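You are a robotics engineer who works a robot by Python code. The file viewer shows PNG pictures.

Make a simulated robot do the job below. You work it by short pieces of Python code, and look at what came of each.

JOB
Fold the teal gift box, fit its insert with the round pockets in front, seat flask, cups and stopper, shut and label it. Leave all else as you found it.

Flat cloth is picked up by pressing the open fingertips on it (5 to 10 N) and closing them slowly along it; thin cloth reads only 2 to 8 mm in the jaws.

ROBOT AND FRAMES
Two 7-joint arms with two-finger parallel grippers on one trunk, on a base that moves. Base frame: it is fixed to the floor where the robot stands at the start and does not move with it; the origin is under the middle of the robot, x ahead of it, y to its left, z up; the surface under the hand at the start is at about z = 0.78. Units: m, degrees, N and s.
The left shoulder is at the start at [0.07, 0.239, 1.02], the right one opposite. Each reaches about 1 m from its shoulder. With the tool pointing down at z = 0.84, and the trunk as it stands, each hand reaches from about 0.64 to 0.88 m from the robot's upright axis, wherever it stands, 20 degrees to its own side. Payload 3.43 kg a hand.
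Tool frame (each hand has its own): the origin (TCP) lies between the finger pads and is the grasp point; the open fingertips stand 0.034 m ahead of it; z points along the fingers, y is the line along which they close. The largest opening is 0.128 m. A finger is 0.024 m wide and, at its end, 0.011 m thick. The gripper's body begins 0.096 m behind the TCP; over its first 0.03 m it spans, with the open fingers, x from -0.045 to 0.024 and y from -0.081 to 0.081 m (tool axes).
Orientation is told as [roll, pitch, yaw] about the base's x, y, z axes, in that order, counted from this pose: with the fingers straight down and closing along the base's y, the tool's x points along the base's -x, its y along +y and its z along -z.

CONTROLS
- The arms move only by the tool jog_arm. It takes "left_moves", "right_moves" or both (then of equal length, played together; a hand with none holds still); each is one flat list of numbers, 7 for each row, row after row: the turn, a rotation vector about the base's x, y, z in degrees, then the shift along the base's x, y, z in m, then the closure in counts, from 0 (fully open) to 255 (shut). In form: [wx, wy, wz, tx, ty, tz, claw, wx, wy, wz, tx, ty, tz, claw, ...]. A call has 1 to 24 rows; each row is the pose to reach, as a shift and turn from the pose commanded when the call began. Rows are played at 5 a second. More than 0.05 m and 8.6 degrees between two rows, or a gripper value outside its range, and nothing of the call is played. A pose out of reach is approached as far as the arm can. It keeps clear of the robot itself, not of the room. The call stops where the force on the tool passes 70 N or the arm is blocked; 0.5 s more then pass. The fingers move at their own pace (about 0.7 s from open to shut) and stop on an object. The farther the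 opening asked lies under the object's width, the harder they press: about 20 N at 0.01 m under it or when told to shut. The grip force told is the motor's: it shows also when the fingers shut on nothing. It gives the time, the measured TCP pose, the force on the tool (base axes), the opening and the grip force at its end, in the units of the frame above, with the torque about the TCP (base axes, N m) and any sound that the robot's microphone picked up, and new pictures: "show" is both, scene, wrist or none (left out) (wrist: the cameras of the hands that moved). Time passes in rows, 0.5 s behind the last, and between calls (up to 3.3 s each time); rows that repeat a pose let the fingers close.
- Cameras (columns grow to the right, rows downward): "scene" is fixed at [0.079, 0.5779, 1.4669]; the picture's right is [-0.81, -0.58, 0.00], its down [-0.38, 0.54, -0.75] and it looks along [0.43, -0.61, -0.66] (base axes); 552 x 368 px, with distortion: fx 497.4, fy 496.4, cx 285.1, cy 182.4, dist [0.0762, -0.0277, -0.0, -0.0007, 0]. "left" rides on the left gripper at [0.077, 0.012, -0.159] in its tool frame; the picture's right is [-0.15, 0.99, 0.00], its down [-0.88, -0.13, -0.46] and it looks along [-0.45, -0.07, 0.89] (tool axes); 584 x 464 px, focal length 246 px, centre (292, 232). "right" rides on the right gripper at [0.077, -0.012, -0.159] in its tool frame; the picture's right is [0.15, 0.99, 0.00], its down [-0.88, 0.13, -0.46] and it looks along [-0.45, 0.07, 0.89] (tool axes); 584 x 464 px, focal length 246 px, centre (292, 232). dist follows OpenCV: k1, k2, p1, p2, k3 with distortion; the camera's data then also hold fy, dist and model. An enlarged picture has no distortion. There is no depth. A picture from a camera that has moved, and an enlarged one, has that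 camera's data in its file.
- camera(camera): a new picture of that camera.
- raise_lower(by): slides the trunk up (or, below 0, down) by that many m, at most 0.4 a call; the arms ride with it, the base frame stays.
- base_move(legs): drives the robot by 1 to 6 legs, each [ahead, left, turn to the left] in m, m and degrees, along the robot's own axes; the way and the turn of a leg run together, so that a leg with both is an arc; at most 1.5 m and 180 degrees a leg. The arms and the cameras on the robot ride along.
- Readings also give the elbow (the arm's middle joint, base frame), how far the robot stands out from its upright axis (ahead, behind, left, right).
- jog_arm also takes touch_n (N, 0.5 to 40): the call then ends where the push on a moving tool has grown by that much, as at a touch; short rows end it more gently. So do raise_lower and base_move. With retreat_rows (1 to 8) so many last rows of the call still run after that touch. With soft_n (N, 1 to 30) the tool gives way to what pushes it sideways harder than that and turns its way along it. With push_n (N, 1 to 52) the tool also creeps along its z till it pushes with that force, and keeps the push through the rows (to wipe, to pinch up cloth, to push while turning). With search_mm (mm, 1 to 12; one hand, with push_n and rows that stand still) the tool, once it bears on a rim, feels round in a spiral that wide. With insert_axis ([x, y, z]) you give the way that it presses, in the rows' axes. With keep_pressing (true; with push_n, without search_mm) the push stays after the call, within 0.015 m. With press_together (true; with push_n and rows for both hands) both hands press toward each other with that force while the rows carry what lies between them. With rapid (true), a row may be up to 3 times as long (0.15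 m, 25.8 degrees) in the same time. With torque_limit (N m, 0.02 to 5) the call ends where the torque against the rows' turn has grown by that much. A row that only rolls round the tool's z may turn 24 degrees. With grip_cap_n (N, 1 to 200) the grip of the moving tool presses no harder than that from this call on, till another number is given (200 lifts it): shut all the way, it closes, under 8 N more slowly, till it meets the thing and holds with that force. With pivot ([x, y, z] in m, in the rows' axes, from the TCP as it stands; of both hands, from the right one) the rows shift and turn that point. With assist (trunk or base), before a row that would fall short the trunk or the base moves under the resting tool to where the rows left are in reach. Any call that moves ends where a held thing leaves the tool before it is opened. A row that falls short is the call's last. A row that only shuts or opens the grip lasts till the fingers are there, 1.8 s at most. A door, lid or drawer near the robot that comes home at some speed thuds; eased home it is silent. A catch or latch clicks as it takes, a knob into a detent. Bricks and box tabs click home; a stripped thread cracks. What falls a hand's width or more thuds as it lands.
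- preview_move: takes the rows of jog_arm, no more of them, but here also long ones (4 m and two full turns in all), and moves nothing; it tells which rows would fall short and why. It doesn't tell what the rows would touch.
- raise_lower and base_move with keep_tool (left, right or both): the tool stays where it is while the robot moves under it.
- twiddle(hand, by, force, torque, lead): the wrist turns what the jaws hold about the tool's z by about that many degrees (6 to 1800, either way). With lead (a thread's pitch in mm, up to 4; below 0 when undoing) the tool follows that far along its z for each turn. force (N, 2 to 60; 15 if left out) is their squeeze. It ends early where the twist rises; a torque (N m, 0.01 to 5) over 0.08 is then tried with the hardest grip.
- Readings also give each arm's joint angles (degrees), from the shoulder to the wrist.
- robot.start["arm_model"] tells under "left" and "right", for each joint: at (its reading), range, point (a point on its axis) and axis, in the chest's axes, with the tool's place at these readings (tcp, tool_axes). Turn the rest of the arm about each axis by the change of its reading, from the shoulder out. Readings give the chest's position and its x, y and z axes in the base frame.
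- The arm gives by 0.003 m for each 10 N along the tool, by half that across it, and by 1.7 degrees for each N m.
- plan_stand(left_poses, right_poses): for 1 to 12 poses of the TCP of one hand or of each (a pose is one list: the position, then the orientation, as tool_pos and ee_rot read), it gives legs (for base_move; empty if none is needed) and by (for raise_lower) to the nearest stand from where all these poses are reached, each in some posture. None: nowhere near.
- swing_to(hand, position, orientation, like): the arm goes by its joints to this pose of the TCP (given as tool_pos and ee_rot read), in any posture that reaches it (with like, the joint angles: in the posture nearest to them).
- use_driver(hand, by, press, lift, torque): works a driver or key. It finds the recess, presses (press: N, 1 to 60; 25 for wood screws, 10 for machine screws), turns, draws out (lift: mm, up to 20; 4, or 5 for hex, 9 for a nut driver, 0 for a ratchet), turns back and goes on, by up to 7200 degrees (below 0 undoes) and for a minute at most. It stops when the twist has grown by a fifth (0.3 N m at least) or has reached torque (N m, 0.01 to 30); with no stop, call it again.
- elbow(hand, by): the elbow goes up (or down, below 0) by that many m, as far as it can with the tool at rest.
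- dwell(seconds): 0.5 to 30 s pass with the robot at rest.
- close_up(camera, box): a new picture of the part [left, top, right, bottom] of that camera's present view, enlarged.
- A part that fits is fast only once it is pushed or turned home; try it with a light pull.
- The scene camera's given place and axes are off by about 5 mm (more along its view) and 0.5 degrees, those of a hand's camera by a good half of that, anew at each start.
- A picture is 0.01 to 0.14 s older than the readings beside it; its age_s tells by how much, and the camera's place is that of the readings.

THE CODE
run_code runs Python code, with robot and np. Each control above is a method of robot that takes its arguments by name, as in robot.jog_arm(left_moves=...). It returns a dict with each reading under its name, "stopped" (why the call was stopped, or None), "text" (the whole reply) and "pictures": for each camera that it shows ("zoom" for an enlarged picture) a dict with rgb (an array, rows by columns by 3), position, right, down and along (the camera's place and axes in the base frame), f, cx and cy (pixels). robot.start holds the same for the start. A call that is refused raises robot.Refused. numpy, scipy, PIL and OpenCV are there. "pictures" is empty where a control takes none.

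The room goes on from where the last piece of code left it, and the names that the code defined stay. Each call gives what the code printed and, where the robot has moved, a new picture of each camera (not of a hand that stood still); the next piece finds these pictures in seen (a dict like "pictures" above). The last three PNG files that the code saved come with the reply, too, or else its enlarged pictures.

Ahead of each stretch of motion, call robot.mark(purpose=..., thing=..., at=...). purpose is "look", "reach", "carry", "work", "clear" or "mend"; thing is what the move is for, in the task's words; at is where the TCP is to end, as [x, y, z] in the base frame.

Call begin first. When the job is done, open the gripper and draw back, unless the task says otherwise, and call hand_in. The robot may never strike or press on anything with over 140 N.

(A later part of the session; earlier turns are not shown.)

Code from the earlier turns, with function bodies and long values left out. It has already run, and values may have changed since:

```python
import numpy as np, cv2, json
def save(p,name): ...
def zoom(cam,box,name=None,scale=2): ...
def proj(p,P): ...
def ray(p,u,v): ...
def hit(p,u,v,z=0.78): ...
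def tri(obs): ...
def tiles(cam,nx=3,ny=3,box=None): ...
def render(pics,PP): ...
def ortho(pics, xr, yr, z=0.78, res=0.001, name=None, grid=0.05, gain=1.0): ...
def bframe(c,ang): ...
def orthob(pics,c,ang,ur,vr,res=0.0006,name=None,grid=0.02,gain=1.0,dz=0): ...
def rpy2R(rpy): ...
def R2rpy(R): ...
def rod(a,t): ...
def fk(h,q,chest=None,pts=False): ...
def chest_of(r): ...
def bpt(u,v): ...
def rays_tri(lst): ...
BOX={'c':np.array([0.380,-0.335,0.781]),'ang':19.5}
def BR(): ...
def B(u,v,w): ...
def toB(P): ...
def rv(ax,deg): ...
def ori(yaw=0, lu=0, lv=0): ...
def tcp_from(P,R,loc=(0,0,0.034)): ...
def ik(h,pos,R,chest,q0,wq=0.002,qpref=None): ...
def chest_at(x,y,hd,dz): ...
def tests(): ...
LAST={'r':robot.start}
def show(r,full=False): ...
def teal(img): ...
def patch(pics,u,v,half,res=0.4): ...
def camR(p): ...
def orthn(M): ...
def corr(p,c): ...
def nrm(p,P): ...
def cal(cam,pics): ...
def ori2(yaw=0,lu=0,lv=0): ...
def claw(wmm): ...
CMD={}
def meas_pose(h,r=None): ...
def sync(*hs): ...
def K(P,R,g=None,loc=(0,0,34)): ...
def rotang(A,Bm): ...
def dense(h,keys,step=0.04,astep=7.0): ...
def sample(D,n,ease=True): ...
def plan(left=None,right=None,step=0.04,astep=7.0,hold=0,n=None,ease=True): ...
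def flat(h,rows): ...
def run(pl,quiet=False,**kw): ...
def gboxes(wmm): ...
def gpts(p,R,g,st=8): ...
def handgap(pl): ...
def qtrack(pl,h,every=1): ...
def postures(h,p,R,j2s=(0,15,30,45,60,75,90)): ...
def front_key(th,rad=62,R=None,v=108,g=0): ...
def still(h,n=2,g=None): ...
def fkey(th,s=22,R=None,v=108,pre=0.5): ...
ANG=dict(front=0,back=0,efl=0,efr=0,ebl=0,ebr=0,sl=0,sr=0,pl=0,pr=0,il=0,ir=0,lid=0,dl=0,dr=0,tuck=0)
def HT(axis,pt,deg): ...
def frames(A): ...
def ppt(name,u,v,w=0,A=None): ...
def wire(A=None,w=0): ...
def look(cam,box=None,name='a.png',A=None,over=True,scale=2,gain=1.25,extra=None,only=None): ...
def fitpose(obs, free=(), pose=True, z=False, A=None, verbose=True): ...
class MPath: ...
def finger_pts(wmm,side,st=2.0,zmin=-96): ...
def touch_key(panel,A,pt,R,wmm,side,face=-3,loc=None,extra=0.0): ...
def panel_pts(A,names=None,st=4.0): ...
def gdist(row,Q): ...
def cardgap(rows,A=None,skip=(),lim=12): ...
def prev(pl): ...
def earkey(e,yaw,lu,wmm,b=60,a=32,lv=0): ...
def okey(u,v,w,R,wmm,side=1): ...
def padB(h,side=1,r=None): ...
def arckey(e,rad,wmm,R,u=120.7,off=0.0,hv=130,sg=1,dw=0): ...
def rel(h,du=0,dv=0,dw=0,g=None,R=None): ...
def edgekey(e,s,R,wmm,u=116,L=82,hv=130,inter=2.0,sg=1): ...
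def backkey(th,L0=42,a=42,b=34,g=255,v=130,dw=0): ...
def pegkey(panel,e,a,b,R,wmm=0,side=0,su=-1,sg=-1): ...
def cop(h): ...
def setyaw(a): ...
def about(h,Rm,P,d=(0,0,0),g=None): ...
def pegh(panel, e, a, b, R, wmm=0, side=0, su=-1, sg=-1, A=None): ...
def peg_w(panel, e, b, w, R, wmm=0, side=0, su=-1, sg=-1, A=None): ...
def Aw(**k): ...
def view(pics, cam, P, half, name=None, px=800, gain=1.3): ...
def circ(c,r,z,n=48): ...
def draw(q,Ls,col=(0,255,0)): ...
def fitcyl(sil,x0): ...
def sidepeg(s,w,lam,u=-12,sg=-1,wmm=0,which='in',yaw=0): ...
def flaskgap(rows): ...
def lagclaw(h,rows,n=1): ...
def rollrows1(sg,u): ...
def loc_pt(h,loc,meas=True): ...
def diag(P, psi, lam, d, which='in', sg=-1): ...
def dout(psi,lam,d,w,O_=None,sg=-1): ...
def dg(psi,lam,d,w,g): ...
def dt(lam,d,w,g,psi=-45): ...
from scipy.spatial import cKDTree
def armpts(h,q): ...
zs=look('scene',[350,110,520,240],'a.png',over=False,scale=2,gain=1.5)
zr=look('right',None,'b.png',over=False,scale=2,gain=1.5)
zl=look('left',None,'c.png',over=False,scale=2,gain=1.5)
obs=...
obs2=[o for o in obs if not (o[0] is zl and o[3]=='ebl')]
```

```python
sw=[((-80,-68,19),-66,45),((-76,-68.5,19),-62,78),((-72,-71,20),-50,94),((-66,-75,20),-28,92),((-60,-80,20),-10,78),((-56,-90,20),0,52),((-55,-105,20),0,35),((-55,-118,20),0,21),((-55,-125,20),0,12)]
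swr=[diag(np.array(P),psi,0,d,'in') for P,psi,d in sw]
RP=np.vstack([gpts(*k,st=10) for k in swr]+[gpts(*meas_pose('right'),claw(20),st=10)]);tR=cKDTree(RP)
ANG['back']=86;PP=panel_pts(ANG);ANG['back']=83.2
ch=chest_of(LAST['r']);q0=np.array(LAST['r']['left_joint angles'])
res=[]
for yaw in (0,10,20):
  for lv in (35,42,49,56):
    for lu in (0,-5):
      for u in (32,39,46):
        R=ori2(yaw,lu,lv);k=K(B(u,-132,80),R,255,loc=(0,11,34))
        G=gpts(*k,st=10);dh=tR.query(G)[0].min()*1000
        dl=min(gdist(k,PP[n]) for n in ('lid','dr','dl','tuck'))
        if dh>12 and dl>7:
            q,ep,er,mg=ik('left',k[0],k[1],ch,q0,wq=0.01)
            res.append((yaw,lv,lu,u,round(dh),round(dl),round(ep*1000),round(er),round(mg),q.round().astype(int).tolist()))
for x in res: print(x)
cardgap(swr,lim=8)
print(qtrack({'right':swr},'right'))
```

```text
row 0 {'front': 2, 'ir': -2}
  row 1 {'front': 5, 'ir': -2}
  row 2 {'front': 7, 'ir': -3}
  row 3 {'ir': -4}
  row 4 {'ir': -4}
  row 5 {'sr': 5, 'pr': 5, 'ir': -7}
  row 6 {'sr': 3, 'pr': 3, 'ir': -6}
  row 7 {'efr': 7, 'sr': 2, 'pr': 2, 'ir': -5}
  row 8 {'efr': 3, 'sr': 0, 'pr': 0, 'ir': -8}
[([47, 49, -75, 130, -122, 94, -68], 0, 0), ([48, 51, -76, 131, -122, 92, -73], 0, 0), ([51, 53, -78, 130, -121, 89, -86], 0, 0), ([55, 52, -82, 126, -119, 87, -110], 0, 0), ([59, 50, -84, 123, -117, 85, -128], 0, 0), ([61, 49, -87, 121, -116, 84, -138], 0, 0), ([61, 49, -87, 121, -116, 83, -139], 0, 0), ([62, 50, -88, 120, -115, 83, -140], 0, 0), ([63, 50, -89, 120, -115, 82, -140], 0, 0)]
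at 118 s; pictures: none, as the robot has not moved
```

```python
trees=[cKDTree(gpts(*k,st=10)) for k in [(*meas_pose('right'),claw(20))]+swr]
res=[]
for yaw in (0,10,20,30):
  for lv in (35,45,55,62):
    for lu in (3,0,-5):
      for u in (32,39,46):
        R=ori2(yaw,lu,lv);k=K(B(u,-132,80),R,255,loc=(0,11,34))
        G=gpts(*k,st=10);dh=[round(t.query(G)[0].min()*1000) for t in trees]
        dl=min(gdist(k,PP[n]) for n in ('lid','dr','dl','tuck'))
        res.append((min(min(dh),dl+5),yaw,lv,lu,u,dh,round(dl)))
res.sort(key=lambda x:-x[0])
for x in res[:12]: print(x)
```

```text
(13, 0, 62, 0, 32, [13, 18, 24, 29, 21, 16, 17, 16, 16, 17], 15)
(12, 0, 62, 3, 32, [12, 18, 24, 30, 28, 22, 22, 22, 23, 23], 15)
(12, 0, 62, 3, 39, [12, 18, 24, 33, 35, 28, 29, 29, 30, 30], 8)
(12, 0, 62, 0, 39, [12, 18, 24, 30, 28, 23, 23, 23, 23, 24], 8)
(11, 0, 62, -5, 39, [11, 18, 24, 29, 17, 11, 12, 11, 11, 12], 9)
(8, 10, 62, 0, 32, [8, 11, 16, 24, 34, 23, 22, 23, 25, 26], 9)
(8, 10, 62, -5, 32, [8, 13, 17, 21, 24, 15, 15, 15, 17, 18], 21)
(7, 10, 62, -5, 39, [7, 12, 16, 22, 31, 22, 22, 22, 24, 25], 14)
(7, 10, 62, -5, 46, [7, 11, 16, 26, 35, 28, 29, 29, 30, 31], 7)
(np.float64(6.54374763213513), 0, 62, -5, 46, [13, 18, 24, 29, 23, 18, 18, 18, 18, 18], 2)
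(np.float64(6.040957789141508), 0, 62, 0, 46, [12, 18, 24, 33, 34, 30, 29, 30, 30, 30], 1)
(6, 10, 62, 3, 32, [6, 11, 18, 29, 37, 28, 26, 28, 30, 31], 2)
at 118 s; pictures: none, as the robot has not moved
```

```python
sync()
print((BR().T@CMD['left'][1]).round(2))
Rh=ori2(0,0,16)
keysL=[K(B(66,85,103),ori2(-10,-28,16),255),K(B(44,25,50),ori2(-2,-5,16),255),K(B(38,5,6),Rh,255,loc=(0,11,34))]
pl=plan(left=keysL);pl['left']+=[K(B(38,5,-2),Rh,255,loc=(0,11,34)),K(B(38,5,-8),Rh,255,loc=(0,11,34))]
print(len(pl['left']),handgap(pl));cardgap(pl['left'],skip=('floor',),lim=16);print(qtrack(pl,'left',3))
print(handgap({'right':swr,'left':[pl['left'][-1]]*len(swr)}))
```

```text
[[-0.71  0.39  0.59]
 [ 0.23  0.91 -0.34]
 [-0.67 -0.1  -0.74]]
10 [59, 51, 47, 32, 26, 26, 24, 21, 20, 21]
  row 0 {'lid': 5}
  row 7 {'lid': 15}
  row 8 {'lid': 14}
  row 9 {'lid': 14}
[([90, 5, -125, 136, -142, 97, -27], 0, 0), ([86, 10, -116, 126, -132, 80, -32], 0, 0), ([78, 12, -111, 111, -124, 64, -41], 0, 0), ([75, 11, -111, 107, -124, 61, -43], 0, 0)]
[27, 32, 38, 29, 19, 17, 18, 21, 23]
at 118 s; pictures: none, as the robot has not moved
```

```python
keysL=[K(B(66,88,103),ori2(-10,-28,16),255),K(B(44,38,50),ori2(-2,-5,16),255),K(B(38,22,6),Rh,255,loc=(0,11,34))]
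pl=plan(left=keysL);pl['left']+=[K(B(38,22,-2),Rh,255,loc=(0,11,34)),K(B(38,22,-8),Rh,255,loc=(0,11,34))]
print(len(pl['left']),handgap(pl));cardgap(pl['left'],skip=('floor',),lim=13)
print(handgap({'right':swr,'left':[pl['left'][-1]]*len(swr)}))
robot.mark(purpose='mend',thing='teal gift box (hold it by its floor)',at=[float(x) for x in pl['left'][-1][0]])
r=run(pl)
zc=look('right',[250,170,450,320],'c.png',over=True,scale=1.5,gain=1.8,only=['sr','pr','ir','front'])
```

```text
10 [60, 53, 51, 39, 33, 33, 30, 29, 28, 29]
  row 0 {'lid': 5}
[41, 49, 55, 41, 26, 24, 25, 28, 30]
t 120.1 stopped: None
  left tcp [0.3812, -0.3212, 0.8168] rot [-16.2, -0.1, 40.0] tipB [38.8 13.1  1.9] F_B [ 0.4  0.8 16.3] w 0.0 g 14.4 q [77, 13, -112, 111, -125, 61, -39]
  right tcp [0.341, -0.4756, 0.834] rot [-0.8, 0.0, -26.5] tipB [-91.4 -70.7  17.8] F_B [1.  0.2 0.7] w 0.0205 g 0.9 q [47, 47, -74, 130, -122, 96, -68]
  > left joints allow a turn about the tool's z of: [170.0, -270.0]
at 120 s; pictures: scene, left, c.png
```

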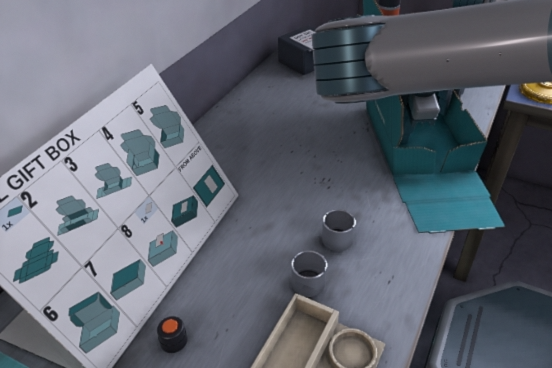

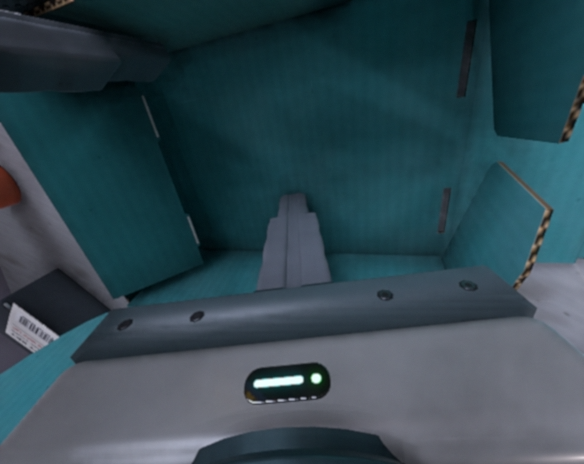

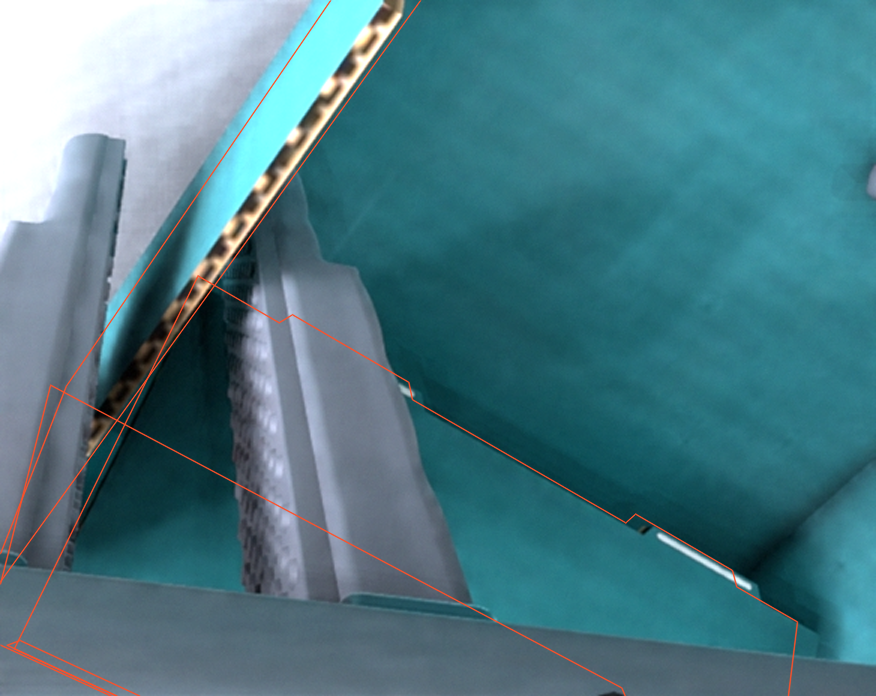

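```python
sw=[((-80,-68,19),-66,45),((-76,-68.5,19),-62,78),((-72,-70,19),-50,96),((-66,-73,19),-28,96),((-60,-77,19),-10,86),((-55,-79,19),0,72)]
swr=[diag(np.array(P),psi,0,d,'in') for P,psi,d in sw]
pl=plan(right=swr,step=0.018,astep=7.5,ease=False)
rows=pl['right'];print(len(rows),[round(128*(1-r[2]/255)) for r in rows],handgap(pl));cardgap(rows,skip=('ir',),lim=10)
robot.mark(purpose='mend',thing='right side wall of the teal gift box',at=[float(x) for x in rows[-1][0]])
r=run(pl)
print(padB('right',1),padB('right',-1))
zc=look('right',[150,110,450,340],'c.png',over=True,scale=1.5,gain=1.6,only=['sr','pr','ir','front'])
zb=look('left',[0,30,330,330],'b.png',over=True,scale=1.5,gain=1.8,only=['sr','pr','ir','front','floor'])
```

```text
10 [59, 84, 95, 96, 96, 96, 93, 89, 82, 72] [46, 50, 54, 52, 47, 42, 35, 30, 25, 23]
  row 0 {'front': 3}
  row 1 {'front': 6}
  row 2 {'front': 7}
  row 3 {'front': 8}
  row 4 {'front': 9}
t 122.5 stopped: None
  left tcp [0.383, -0.3216, 0.817] rot [-16.2, -0.3, 40.3] tipB [40.1 11.6  2.1] F_B [ 4.8 -0.7 16.5] w 0.0 g 14.1 q [77, 13, -112, 111, -125, 61, -39]
  right tcp [0.3957, -0.4884, 0.8358] rot [0.3, 0.0, 39.8] tipB [ -57.1 -115.1   19.6] F_B [-2.1 -0.5  0.5] w 0.0729 g 2.1 q [57, 49, -82, 122, -117, 87, -139]
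  > right joints allow a turn about the tool's z of: [330.0, -40.0]
[-57.124795   -78.65159674  19.78033856] [ -57.05877663 -151.55056755   19.39863679]
at 123 s; pictures: scene, right, left, c.png, b.png
```

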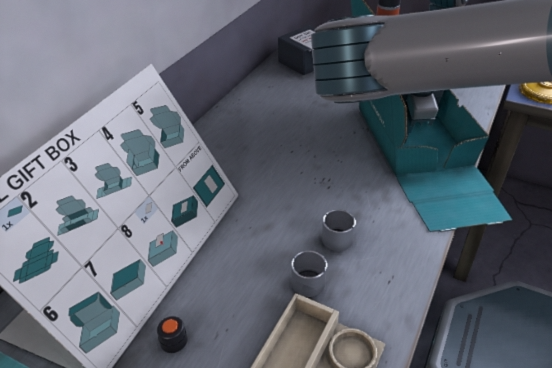

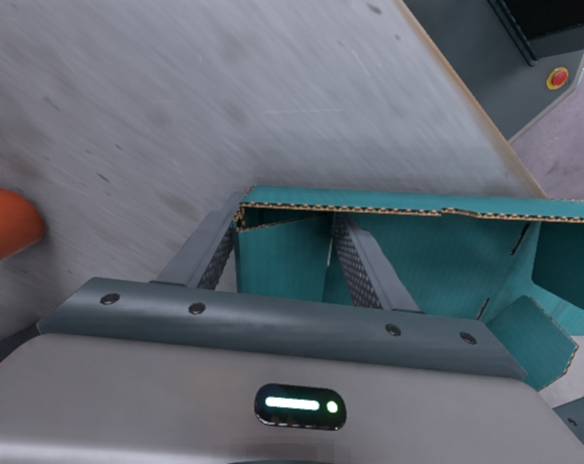

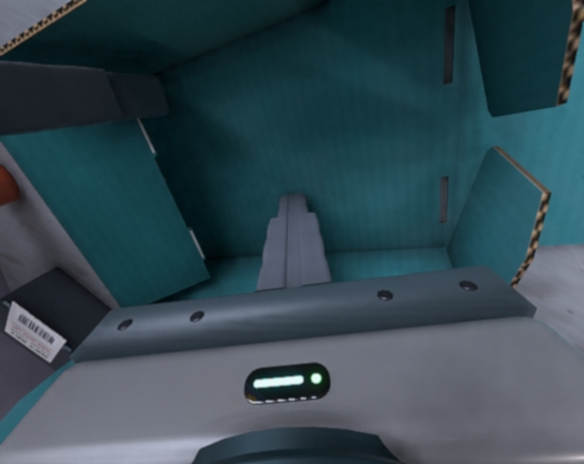

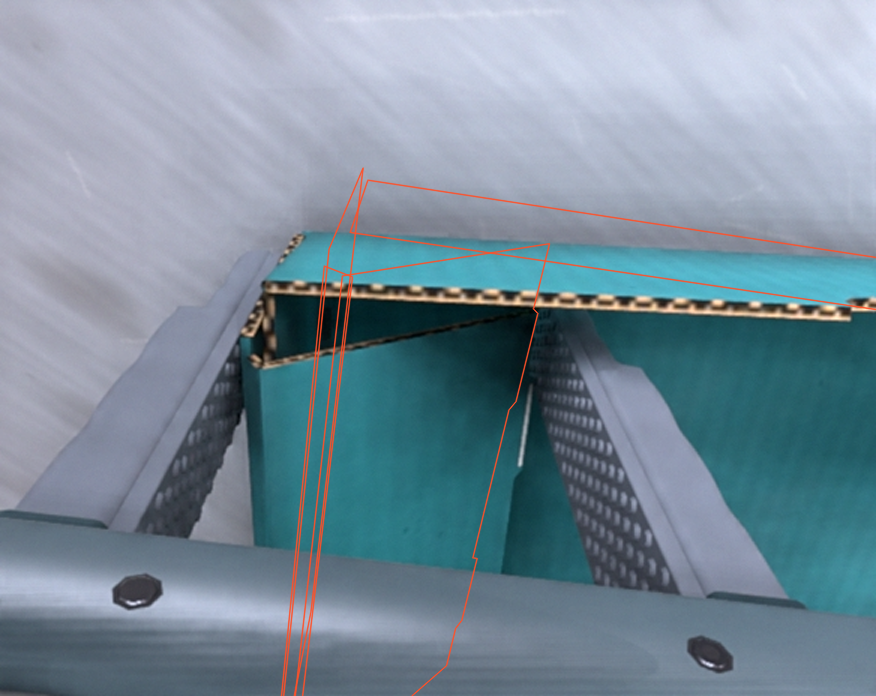

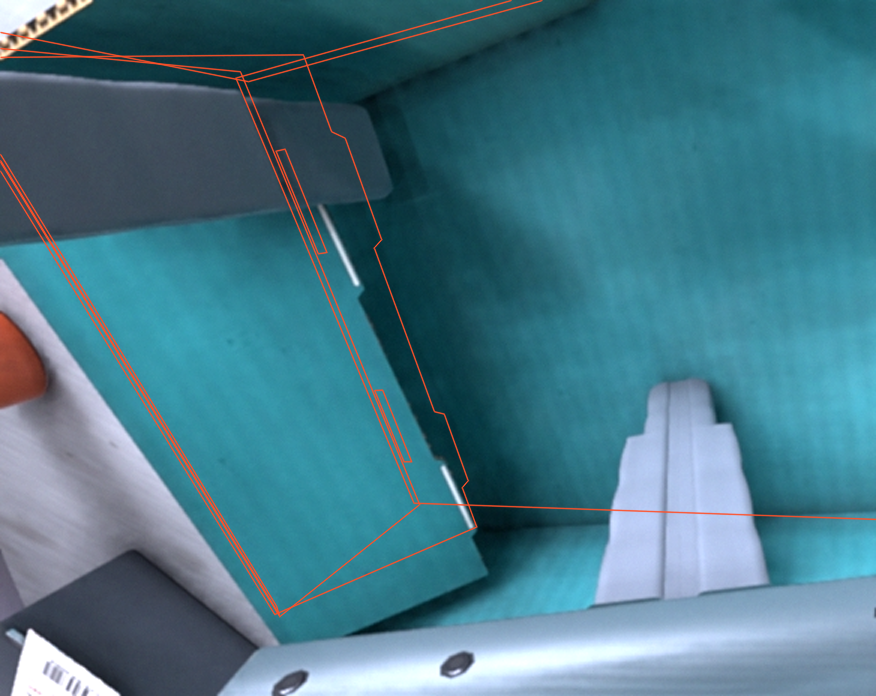

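```python
zs=look('scene',[350,110,520,240],'a.png',over=False,scale=2,gain=1.5)
zr=look('right',[150,110,584,400],'b.png',over=False,scale=2,gain=1.6)
zl=look('left',None,'c.png',over=False,scale=2,gain=1.6)
```

```text
at 123 s; pictures: a.png, b.png, c.png
```

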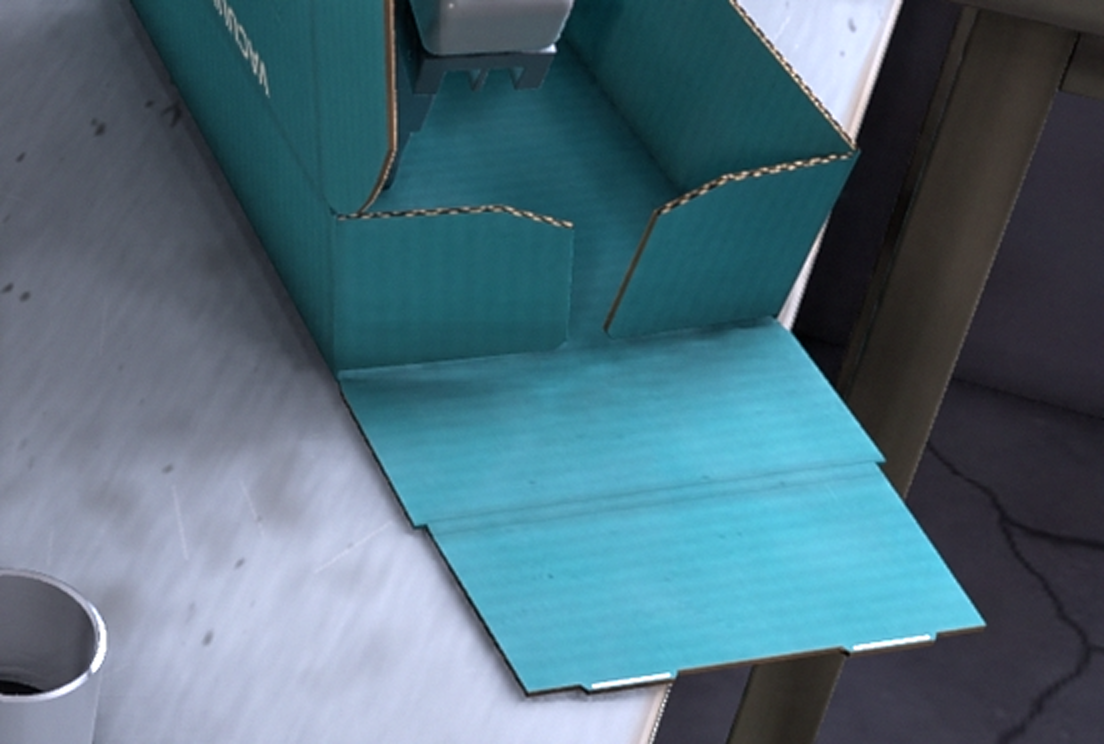

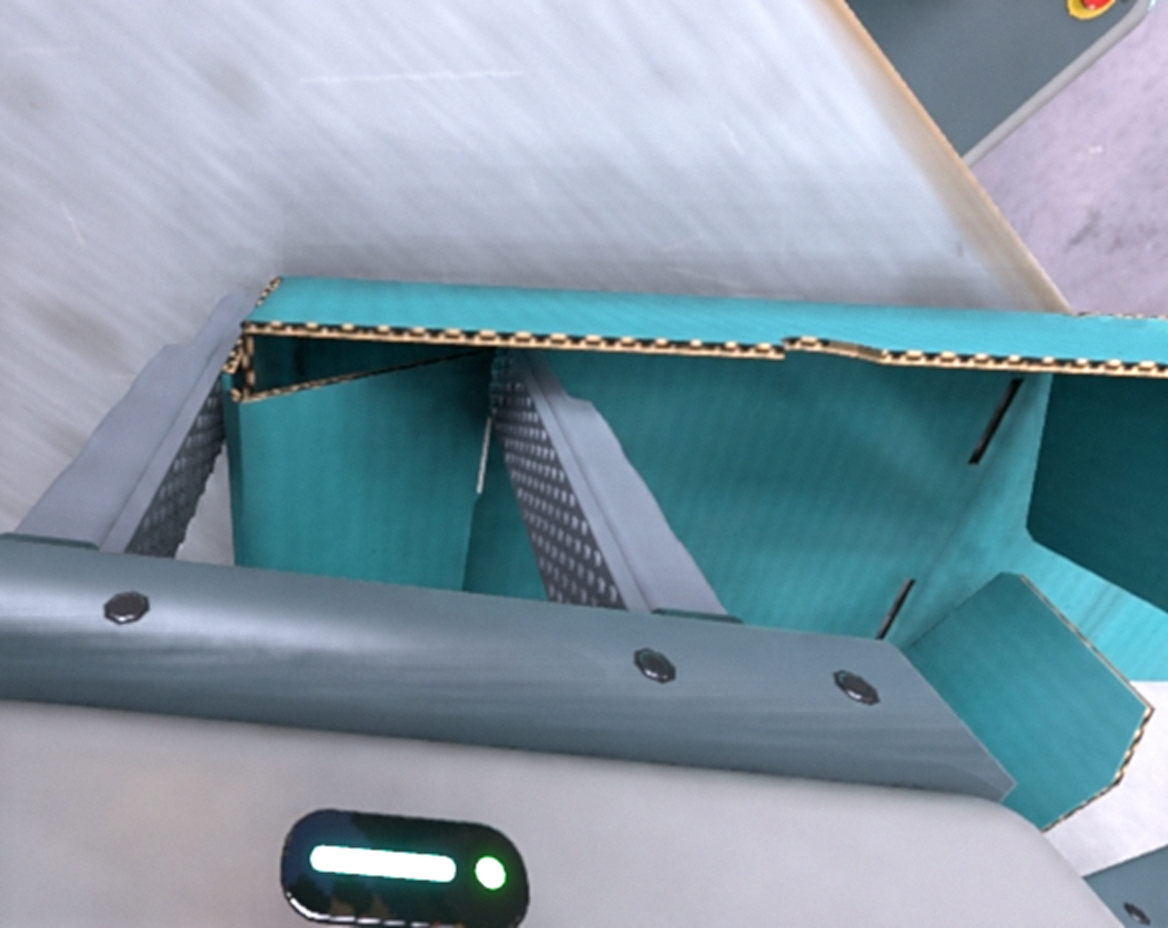

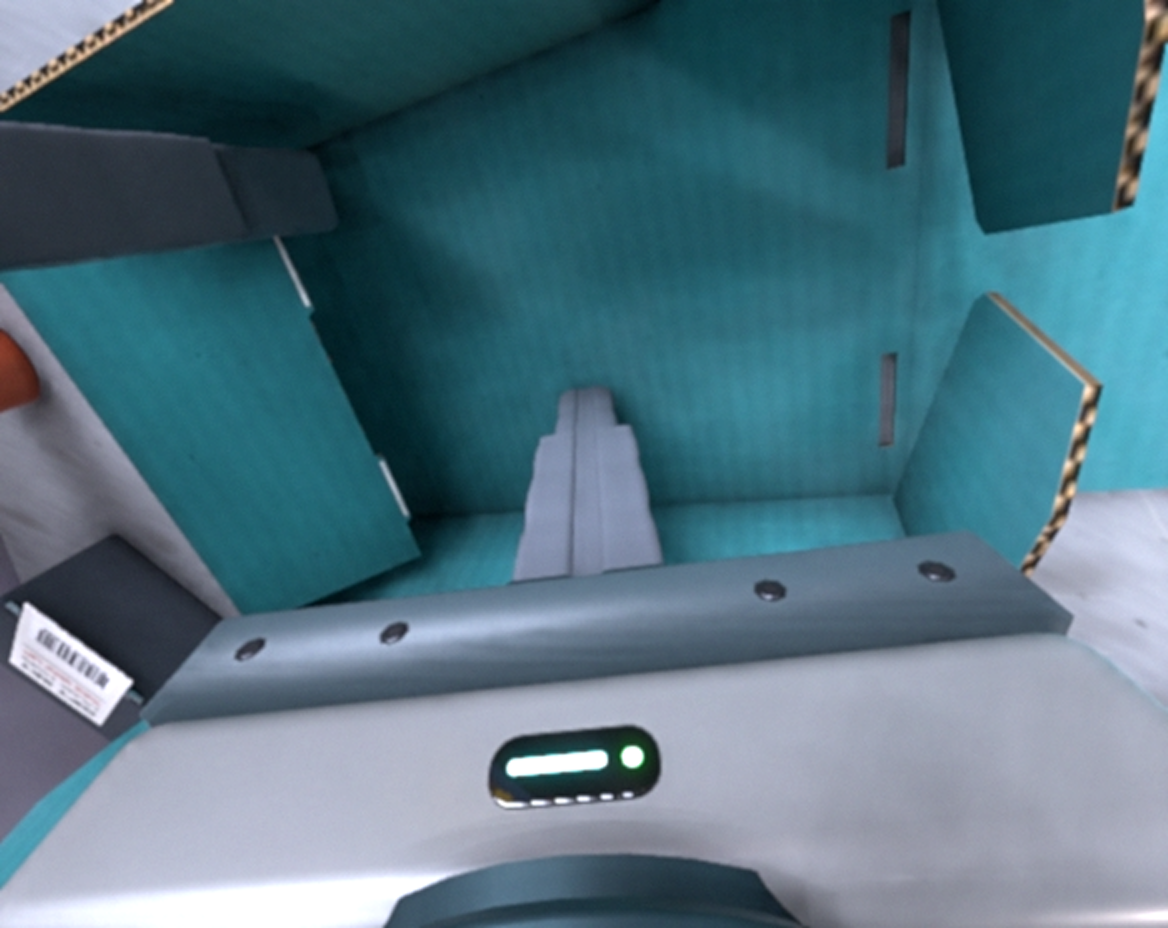

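```python
obs=[(zs,528,692,'il',81,294),(zs,984,626,'il',-81,294),(zs,415,526,'sl',88,211.5),(zs,884,460,'sl',-88,211.5),
(zs,854,152,'front',-164.6,130),(zs,338,216,'ebl',162.5,130),
(zl,896,167,'floor',-28.3,126.8),(zl,900,13,'floor',-63.5,126.8),(zl,889,354,'floor',28.3,126.8),(zl,885,445,'floor',63.5,126.8),
(zl,420,553,'ir',81,-294,-3),(zr,975,462,'floor',-28.3,126.8),(zr,911,580,'floor',28.3,126.8),(zr,246,328,'front',-164.6,-130,-1.5),(zr,226,372,'sr',-88,-211.5,-3),(zr,277,278,'sr',-88,-133.3,-3),(zr,480,492,'ir',-33,-296,-3)]
fitpose(obs,free=('front','back','sr','ir'))
look('right',[150,110,450,340],'c.png',over=True,scale=1.5,gain=1.6,only=['sr','pr','ir','front'])
print(padB('right',1),padB('right',-1),loc_pt('left',(0,11,34)))
```

```text
box [ 0.3756 -0.365   0.7822] 45.39 {'front': np.float64(81.4), 'back': np.float64(82.1), 'sr': np.float64(89.0), 'ir': np.float64(68.2)} res mm [-0.3  0.1  0.8 -0.2 -0.5 -0.8  0.2 -0.3 -0.6 -1.  -0.2 -0.9  1.4  0.4
  1.7  0.8  1.5  0.6  1.8  0.8  3.1  1.1 -0.8  0.3 -0.2 -0.4 -1.4 -0.5
 -2.9 -0.9 -2.  -2.3  0.3 -1.5]
[-70.17087248 -64.45829441  19.78033856] [ -77.27477272 -137.01033714   19.39863679] [36.37332141 26.32187882 -0.92937624]
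at 123 s; pictures: c.png
```

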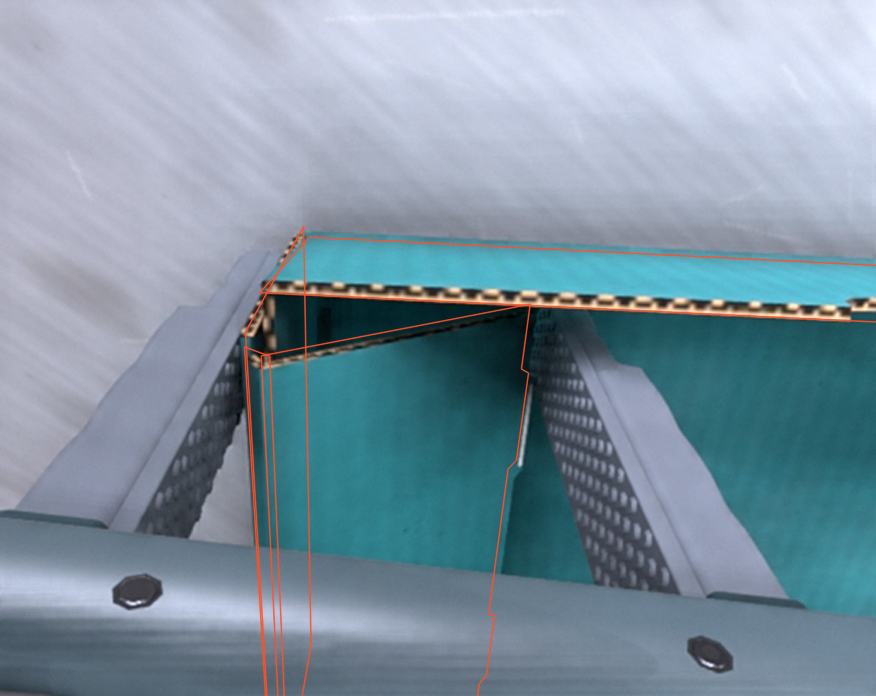

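```python
obs=[(zs,657,212,'efl',-147,212),(zs,728,178,'efl',-159,187),(zs,572,226,'ebl',147,212),(zs,505,208,'ebl',159,187),(zl,1124,208,'efl',-147,212),(zl,1095,386,'ebl',147,212),
(zs,854,152,'front',-164.6,130),(zs,338,216,'ebl',162.5,130),(zr,1150,710,'ebl',147,212)]
fitpose(obs,free=('front','back','efl','ebl'),pose=False)
for A in (ANG,Aw(front=90,back=90)):
    print([ppt(n,sg*(162.5-3.5*s/57),130+s,-1.5,A).round(1) for n,sg in (('efl',-1),('ebl',1)) for s in (40,50,57)])
ch=chest_of(LAST['r']);q0=np.array(LAST['r']['left_joint angles'])
for lv in (-10,0,10,20):
    k=K(B(0,140,78),ori2(90,0,lv),claw(90));print(lv,ik('left',k[0],k[1],ch,q0,wq=0.01))
```

```text
box [ 0.3756 -0.365   0.7822] 45.39 {'front': np.float64(80.9), 'back': np.float64(81.6), 'efl': np.float64(78.6), 'ebl': np.float64(77.5)} res mm [ 0.  -0.5 -1.  -0.8  0.4 -0.2 -1.2 -0.7  1.   0.7  0.6 -0.1  0.  -1.
 -0.9 -0.7  0.  -1.3]
[array([-59.2, 137.9,  77.5]), array([-49.4, 139.9,  78.4]), array([-42.6, 141.3,  79.1]), array([ 58.4, 138.6,  77.2]), array([ 48.7, 140.8,  78. ]), array([ 41.8, 142.3,  78.5])]
[array([-47.1, 137.9,  72.2]), array([-37.3, 139.9,  71.6]), array([-30.4, 141.3,  71.2]), array([ 47.2, 138.6,  72.2]), array([ 37.5, 140.8,  71.6]), array([ 30.6, 142.3,  71.2])]
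-10 (array([  83.3566939 ,   10.22667646, -107.49393804,  119.02328167,
        -96.48808843,   82.53700342,   56.82020081]), np.float64(1.9553491082813687e-06), np.float64(0.0010279469045474127), 24.976718332577775)
0 (array([  77.13082993,   16.01380509, -102.06757993,  127.15960019,
       -109.29681784,   85.40321498,   60.07550559]), np.float64(3.4867996277173508e-06), np.float64(0.0010566933199433904), 16.840399812672658)
10 (array([  69.20639877,   21.45810874,  -96.77861529,  134.33043339,
       -122.47097049,   88.47283814,   59.99077442]), np.float64(3.1856883467924422e-06), np.float64(0.0014062102326607366), 9.669566610671183)
20 (array([  59.12829239,   26.7442253 ,  -90.99328263,  140.17701366,
       -136.18196191,   90.21155346,   55.85334864]), np.float64(4.310504306846333e-06), np.float64(0.001682325055933349), 3.8229863409770815)
at 123 s; pictures: none, as the robot has not moved
```

```python
sync('right')
keysL=[K(B(36,20,15),Rh,255),K(B(18,62,85),ori2(35,0,8),claw(30)),K(B(2,120,108),ori2(80,0,1),claw(90)),K(B(0,139,88),ori2(90,0,0),claw(98))]
pl=plan(left=keysL,astep=8)
print(len(pl['left']),handgap(pl));cardgap(pl['left'],skip=('floor',),lim=14);print(qtrack(pl,'left',3))
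```

```text
14 [28, 34, 41, 47, 50, 56, 60, 61, 63, 69, 78, 85, 82, 81]
  row 0 {'lid': 12, 'dl': 12}
  row 13 {'efl': 8, 'ebl': 9}
[([78, 14, -111, 112, -123, 62, -40], 0, 0), ([79, 14, -106, 117, -118, 72, -16], 0, 0), ([80, 14, -101, 121, -112, 80, 8], 0, 0), ([79, 14, -99, 124, -109, 85, 32], 0, 0), ([77, 16, -99, 127, -108, 88, 56], 0, 0)]
at 123 s; pictures: none, as the robot has not moved
```

```python
robot.mark(purpose='mend',thing='front and back walls of the teal gift box (square them by the left ears)',at=[float(x) for x in pl['left'][-1][0]])
r=run(pl)
print(padB('left',1),padB('left',-1))
zl=look('left',[120,80,470,350],'b.png',over=True,scale=1.5,gain=1.6,only=['efl','ebl','floor','sl'])
zs=look('scene',[370,110,500,210],'a.png',over=True,scale=1.5,gain=1.5,only=['efl','ebl','floor','sl'])
```

```text
t 126.4 stopped: None
  left tcp [0.2772, -0.2674, 0.9031] rot [0.0, -0.1, 135.5] tipB [  0.4 138.7  86.9] F_B [ 0.4 -0.2  0.7] w 0.098 g 0.1 q [73, 17, -96, 128, -110, 91, 59]
  right tcp [0.396, -0.4854, 0.8358] rot [0.3, -0.1, 39.8] tipB [-71.3 -98.8  19.6] F_B [-0.1  0.6  0.4] w 0.0723 g 1.7 q [57, 48, -82, 122, -118, 87, -139]
  > left joints allow a turn about the tool's z of: [240.0, -120.0]
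[-48.61992015 138.61663371  86.8890734 ] [ 49.3799066  138.80090745  86.8890734 ]
at 126 s; pictures: scene, left, b.png, a.png
```

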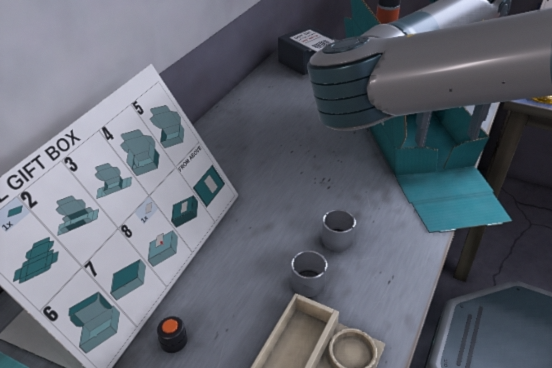

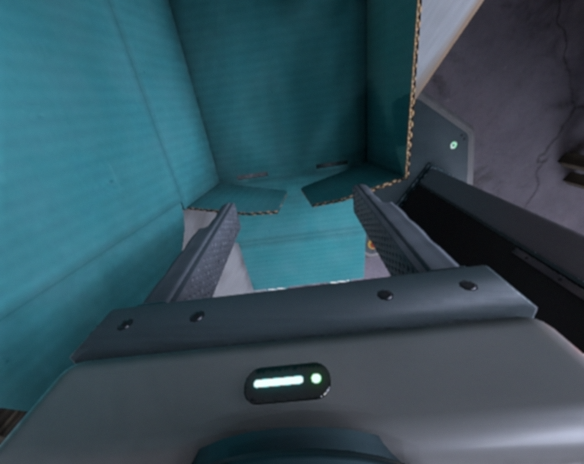

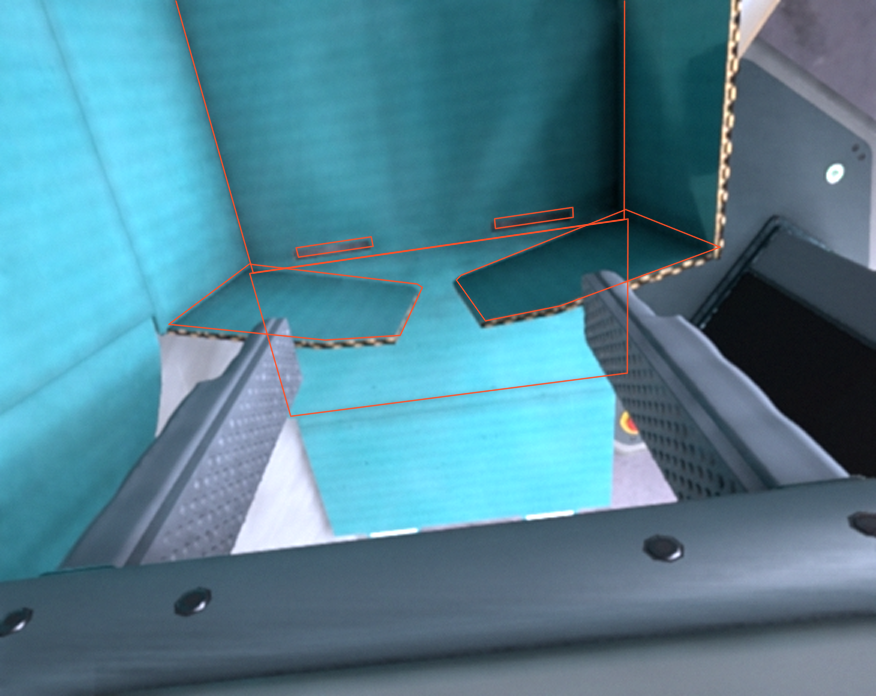

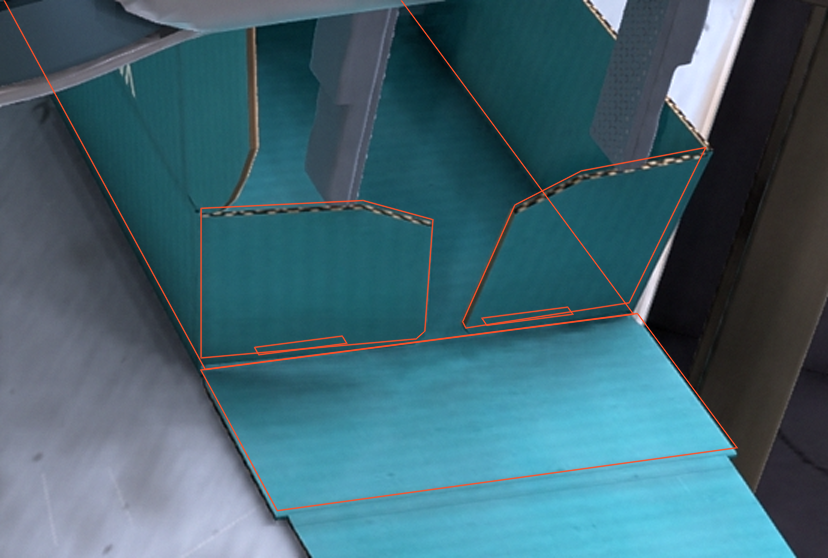

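```python
Re=ori2(90,0,0)
rows=[K(B(0,141,w),Re,claw(d)) for w,d in ((80,98),(77,98),(74.5,93),(72,87),(70,80),(68,74),(68,74))]
r=run({'left':rows})
print(padB('left',1),padB('left',-1),cop('left'))
zl=look('left',[120,80,470,350],'b.png',A=Aw(front=90,back=90),over=True,scale=1.5,gain=1.6,only=['efl','ebl','floor','sl'])
zr=look('right',[150,110,450,340],'c.png',A=Aw(front=90,back=90),over=True,scale=1.5,gain=1.6,only=['sr','pr','ir','front'])
```

```text
t 127.9 stopped: None
  left tcp [0.2767, -0.2648, 0.8911] rot [-0.2, 0.1, 135.7] tipB [  2.  140.8  74.9] F_B [ 2.  -0.2 20. ] w 0.0721 g 0.1 q [72, 17, -97, 127, -112, 91, 58]
  right tcp [0.3957, -0.4853, 0.836] rot [0.2, -0.1, 39.8] tipB [-71.5 -98.6  19.8] F_B [ 0.5 -0.1  0.2] w 0.0723 g 1.7 q [57, 48, -82, 122, -118, 87, -139]
  > left joints allow a turn about the tool's z of: [240.0, -120.0]
[-34.05025863 140.5786983   74.76344275] [ 38.04825981 140.96638271  75.01511833] (array([ -7., 144.]), array([ 2. , -0.2, 20. ]), array([ 0.05, -0.04,  0.01]))
at 128 s; pictures: scene, left, b.png, c.png
```

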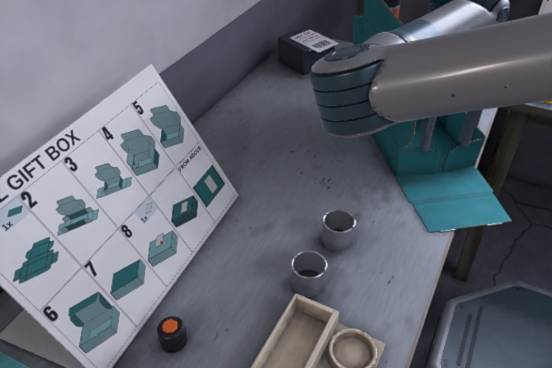

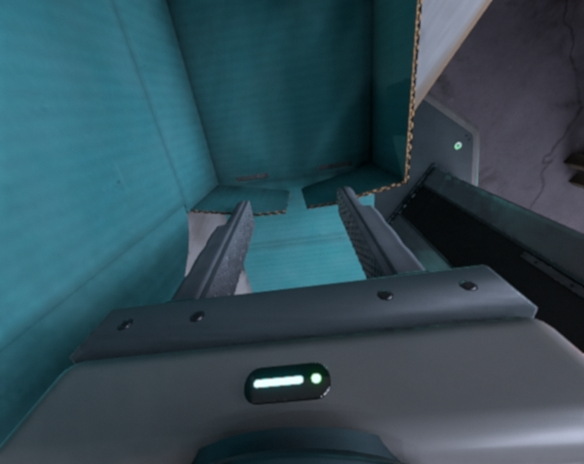

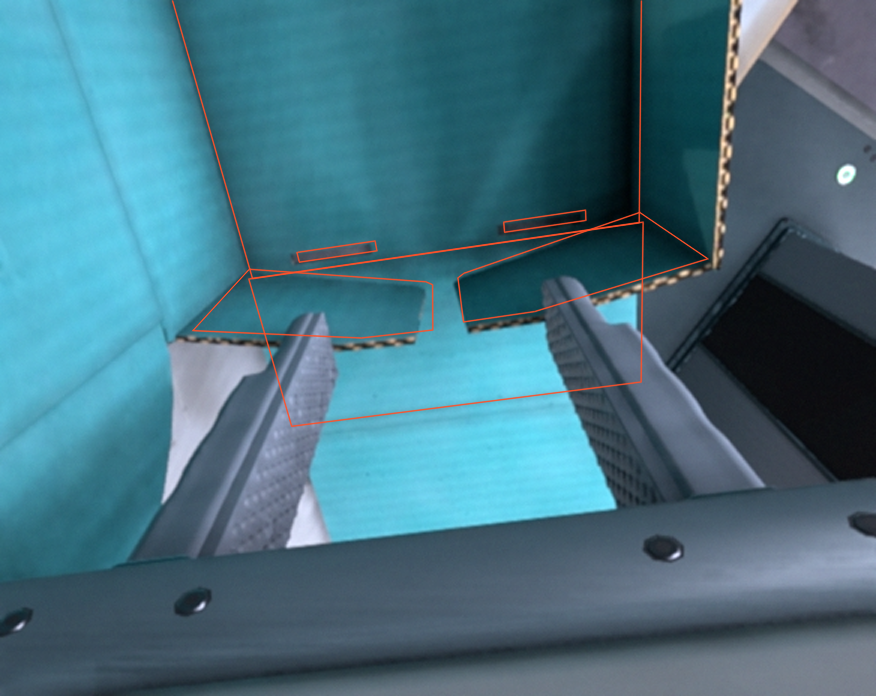

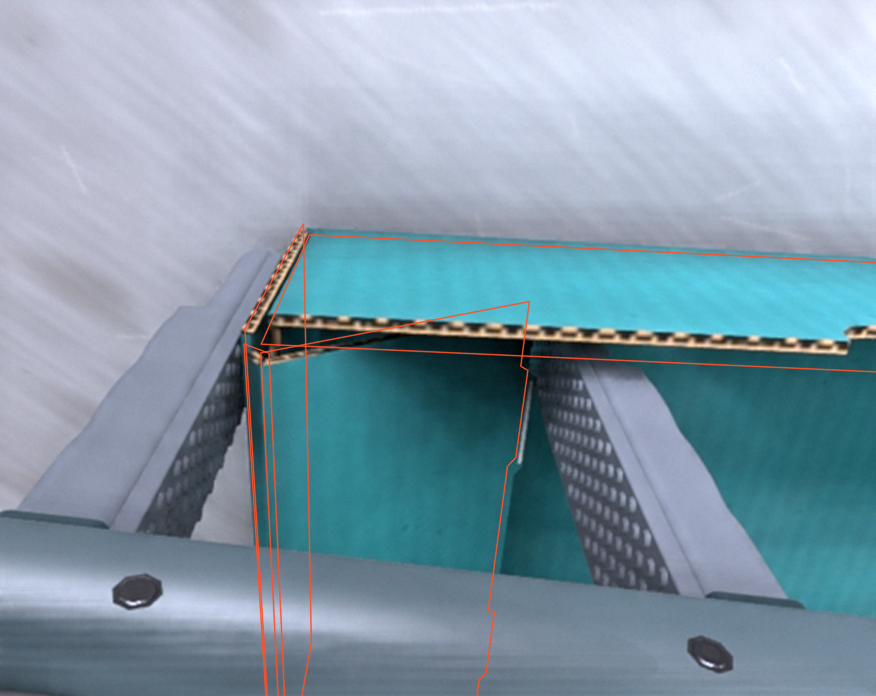

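```python
rows=[K(B(0,141,w),Re,claw(d)) for w,d in ((68,70),(68,66),(67,62),(67,62))]
r=run({'left':rows})
print(padB('left',1),padB('left',-1),cop('left'))
zl=look('left',[120,80,470,350],'b.png',A=Aw(front=90,back=90),over=True,scale=1.5,gain=1.6,only=['efl','ebl','floor','sl'])
zr=look('right',[150,110,450,340],'c.png',A=Aw(front=90,back=90),over=True,scale=1.5,gain=1.6,only=['sr','pr','ir','front'])
```

```text
t 129.0 stopped: None
  left tcp [0.276, -0.264, 0.8864] rot [0.0, -0.1, 135.5] tipB [  2.  142.   70.2] F_B [ 1.6  1.3 12.7] w 0.0604 g 0.1 q [71, 17, -98, 127, -112, 91, 58]
  right tcp [0.3957, -0.4854, 0.836] rot [0.2, -0.1, 39.8] tipB [-71.5 -98.7  19.8] F_B [-0.5 -1.2  0.9] w 0.0722 g 1.5 q [57, 48, -82, 122, -118, 87, -139]
  > left joints allow a turn about the tool's z of: [240.0, -120.0]
[-28.24208619 141.89394889  70.1890734 ] [ 32.15780703 142.00752168  70.1890734 ] (array([ -4., 136.]), array([ 1.6,  1.3, 12.7]), array([ 0.06, -0.09, -0.02]))
at 129 s; pictures: scene, left, b.png, c.png
```

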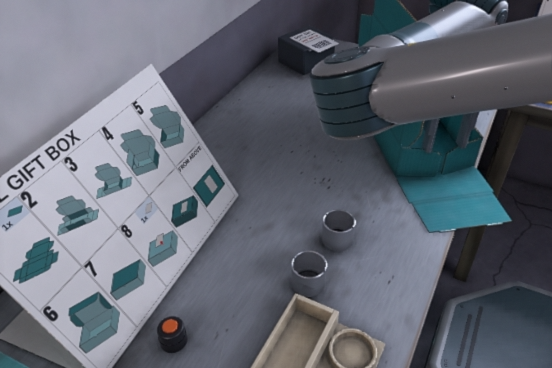

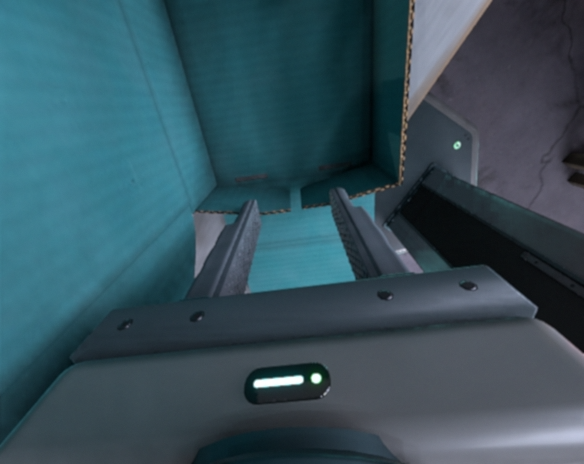

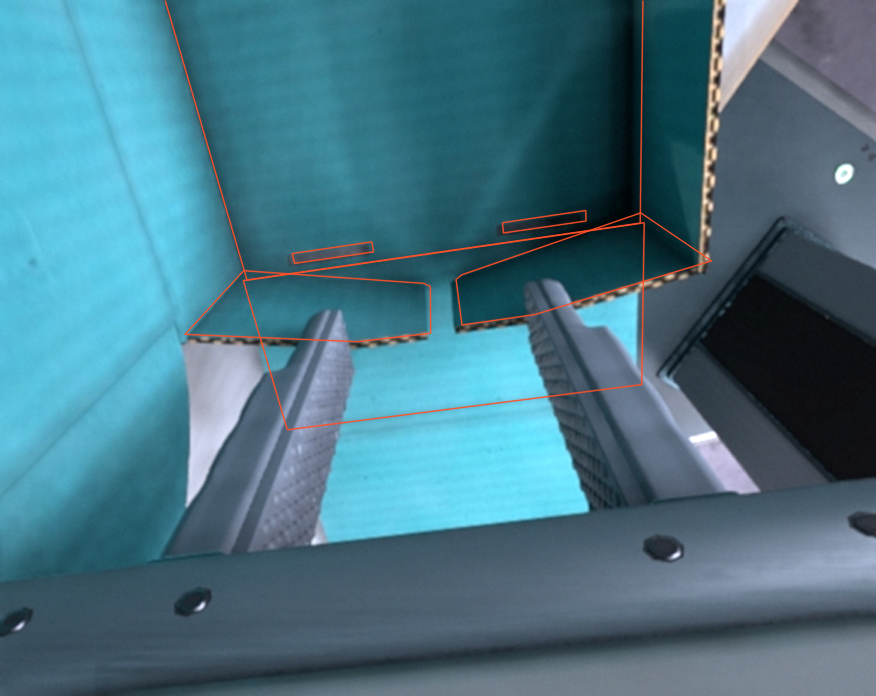

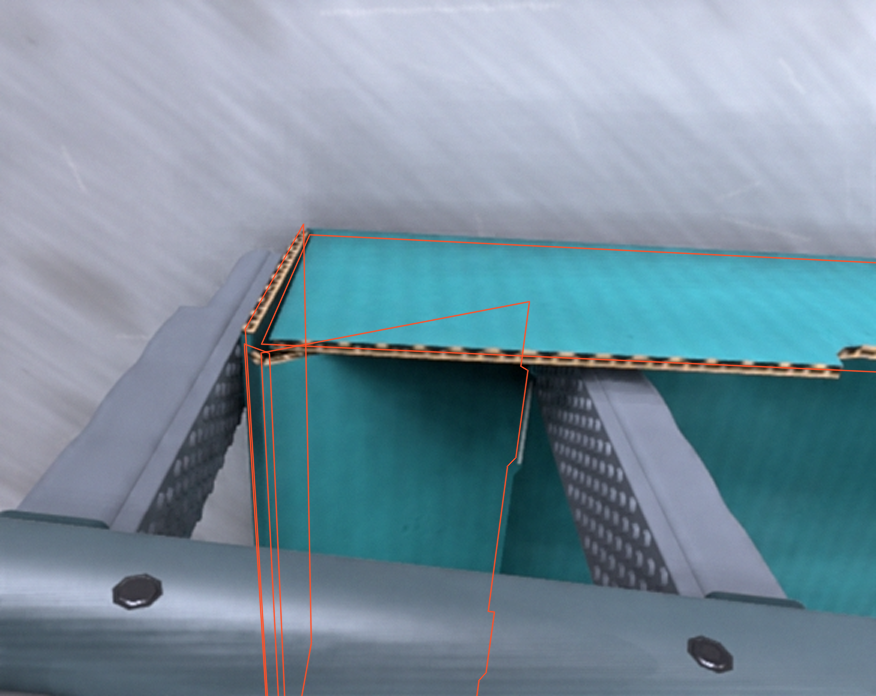

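```python
ANG.update(front=90.5,back=90)
def po(u,w,d,psi=0,g=None,lam=0,v=-136):
    k=diag(np.array([u,v,w]),psi,lam,d,'out');return (k[0],k[1],claw(d if g is None else g))
rows=[po(-72,17,69,-4,v=-137),po(-67,12,63,-2,v=-137),po(-62,9,56),po(-59,9,48),po(-58,11,39),po(-58,14,30),po(-58,16,22),po(-58,17,15),po(-58,17,10,g=9),po(-58,17,9,g=4)]
rows=lagclaw('right',rows)
print(handgap({'right':rows}))
robot.mark(purpose='work',thing='right side wall of the teal gift box',at=[float(x) for x in rows[-1][0]])
r=run({'right':rows})
print(padB('right',1),padB('right',-1))
zr=look('right',[200,150,400,310],'c.png',over=False,scale=1.5,gain=1.8)
zs=look('scene',[350,60,500,210],'a.png',over=False,scale=1.5,gain=1.5)
```

```text
[75, 78, 81, 84, 88, 91, 94, 97, 100, 100, 100]
t 131.9 stopped: None
  left tcp [0.2761, -0.2645, 0.8864] rot [-0.1, 0.0, 135.6] tipB [  1.7 141.5  70.2] F_B [ 0.2  0.1 12.2] w 0.0609 g 0.0 q [71, 17, -98, 127, -112, 91, 58]
  right tcp [0.4283, -0.4946, 0.831] rot [-0.4, -0.5, 45.7] tipB [ -55.  -128.7   14.8] F_B [ 0.5  5.2 -0.5] w 0.0092 g 9.1 q [58, 48, -82, 117, -116, 85, -149]
  > right joints allow a turn about the tool's z of: [340.0, -20.0]
[ -54.9872811  -124.11033735   14.75903218] [ -54.93842978 -133.30998347   14.82325733]
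at 132 s; pictures: scene, right, c.png, a.png
```

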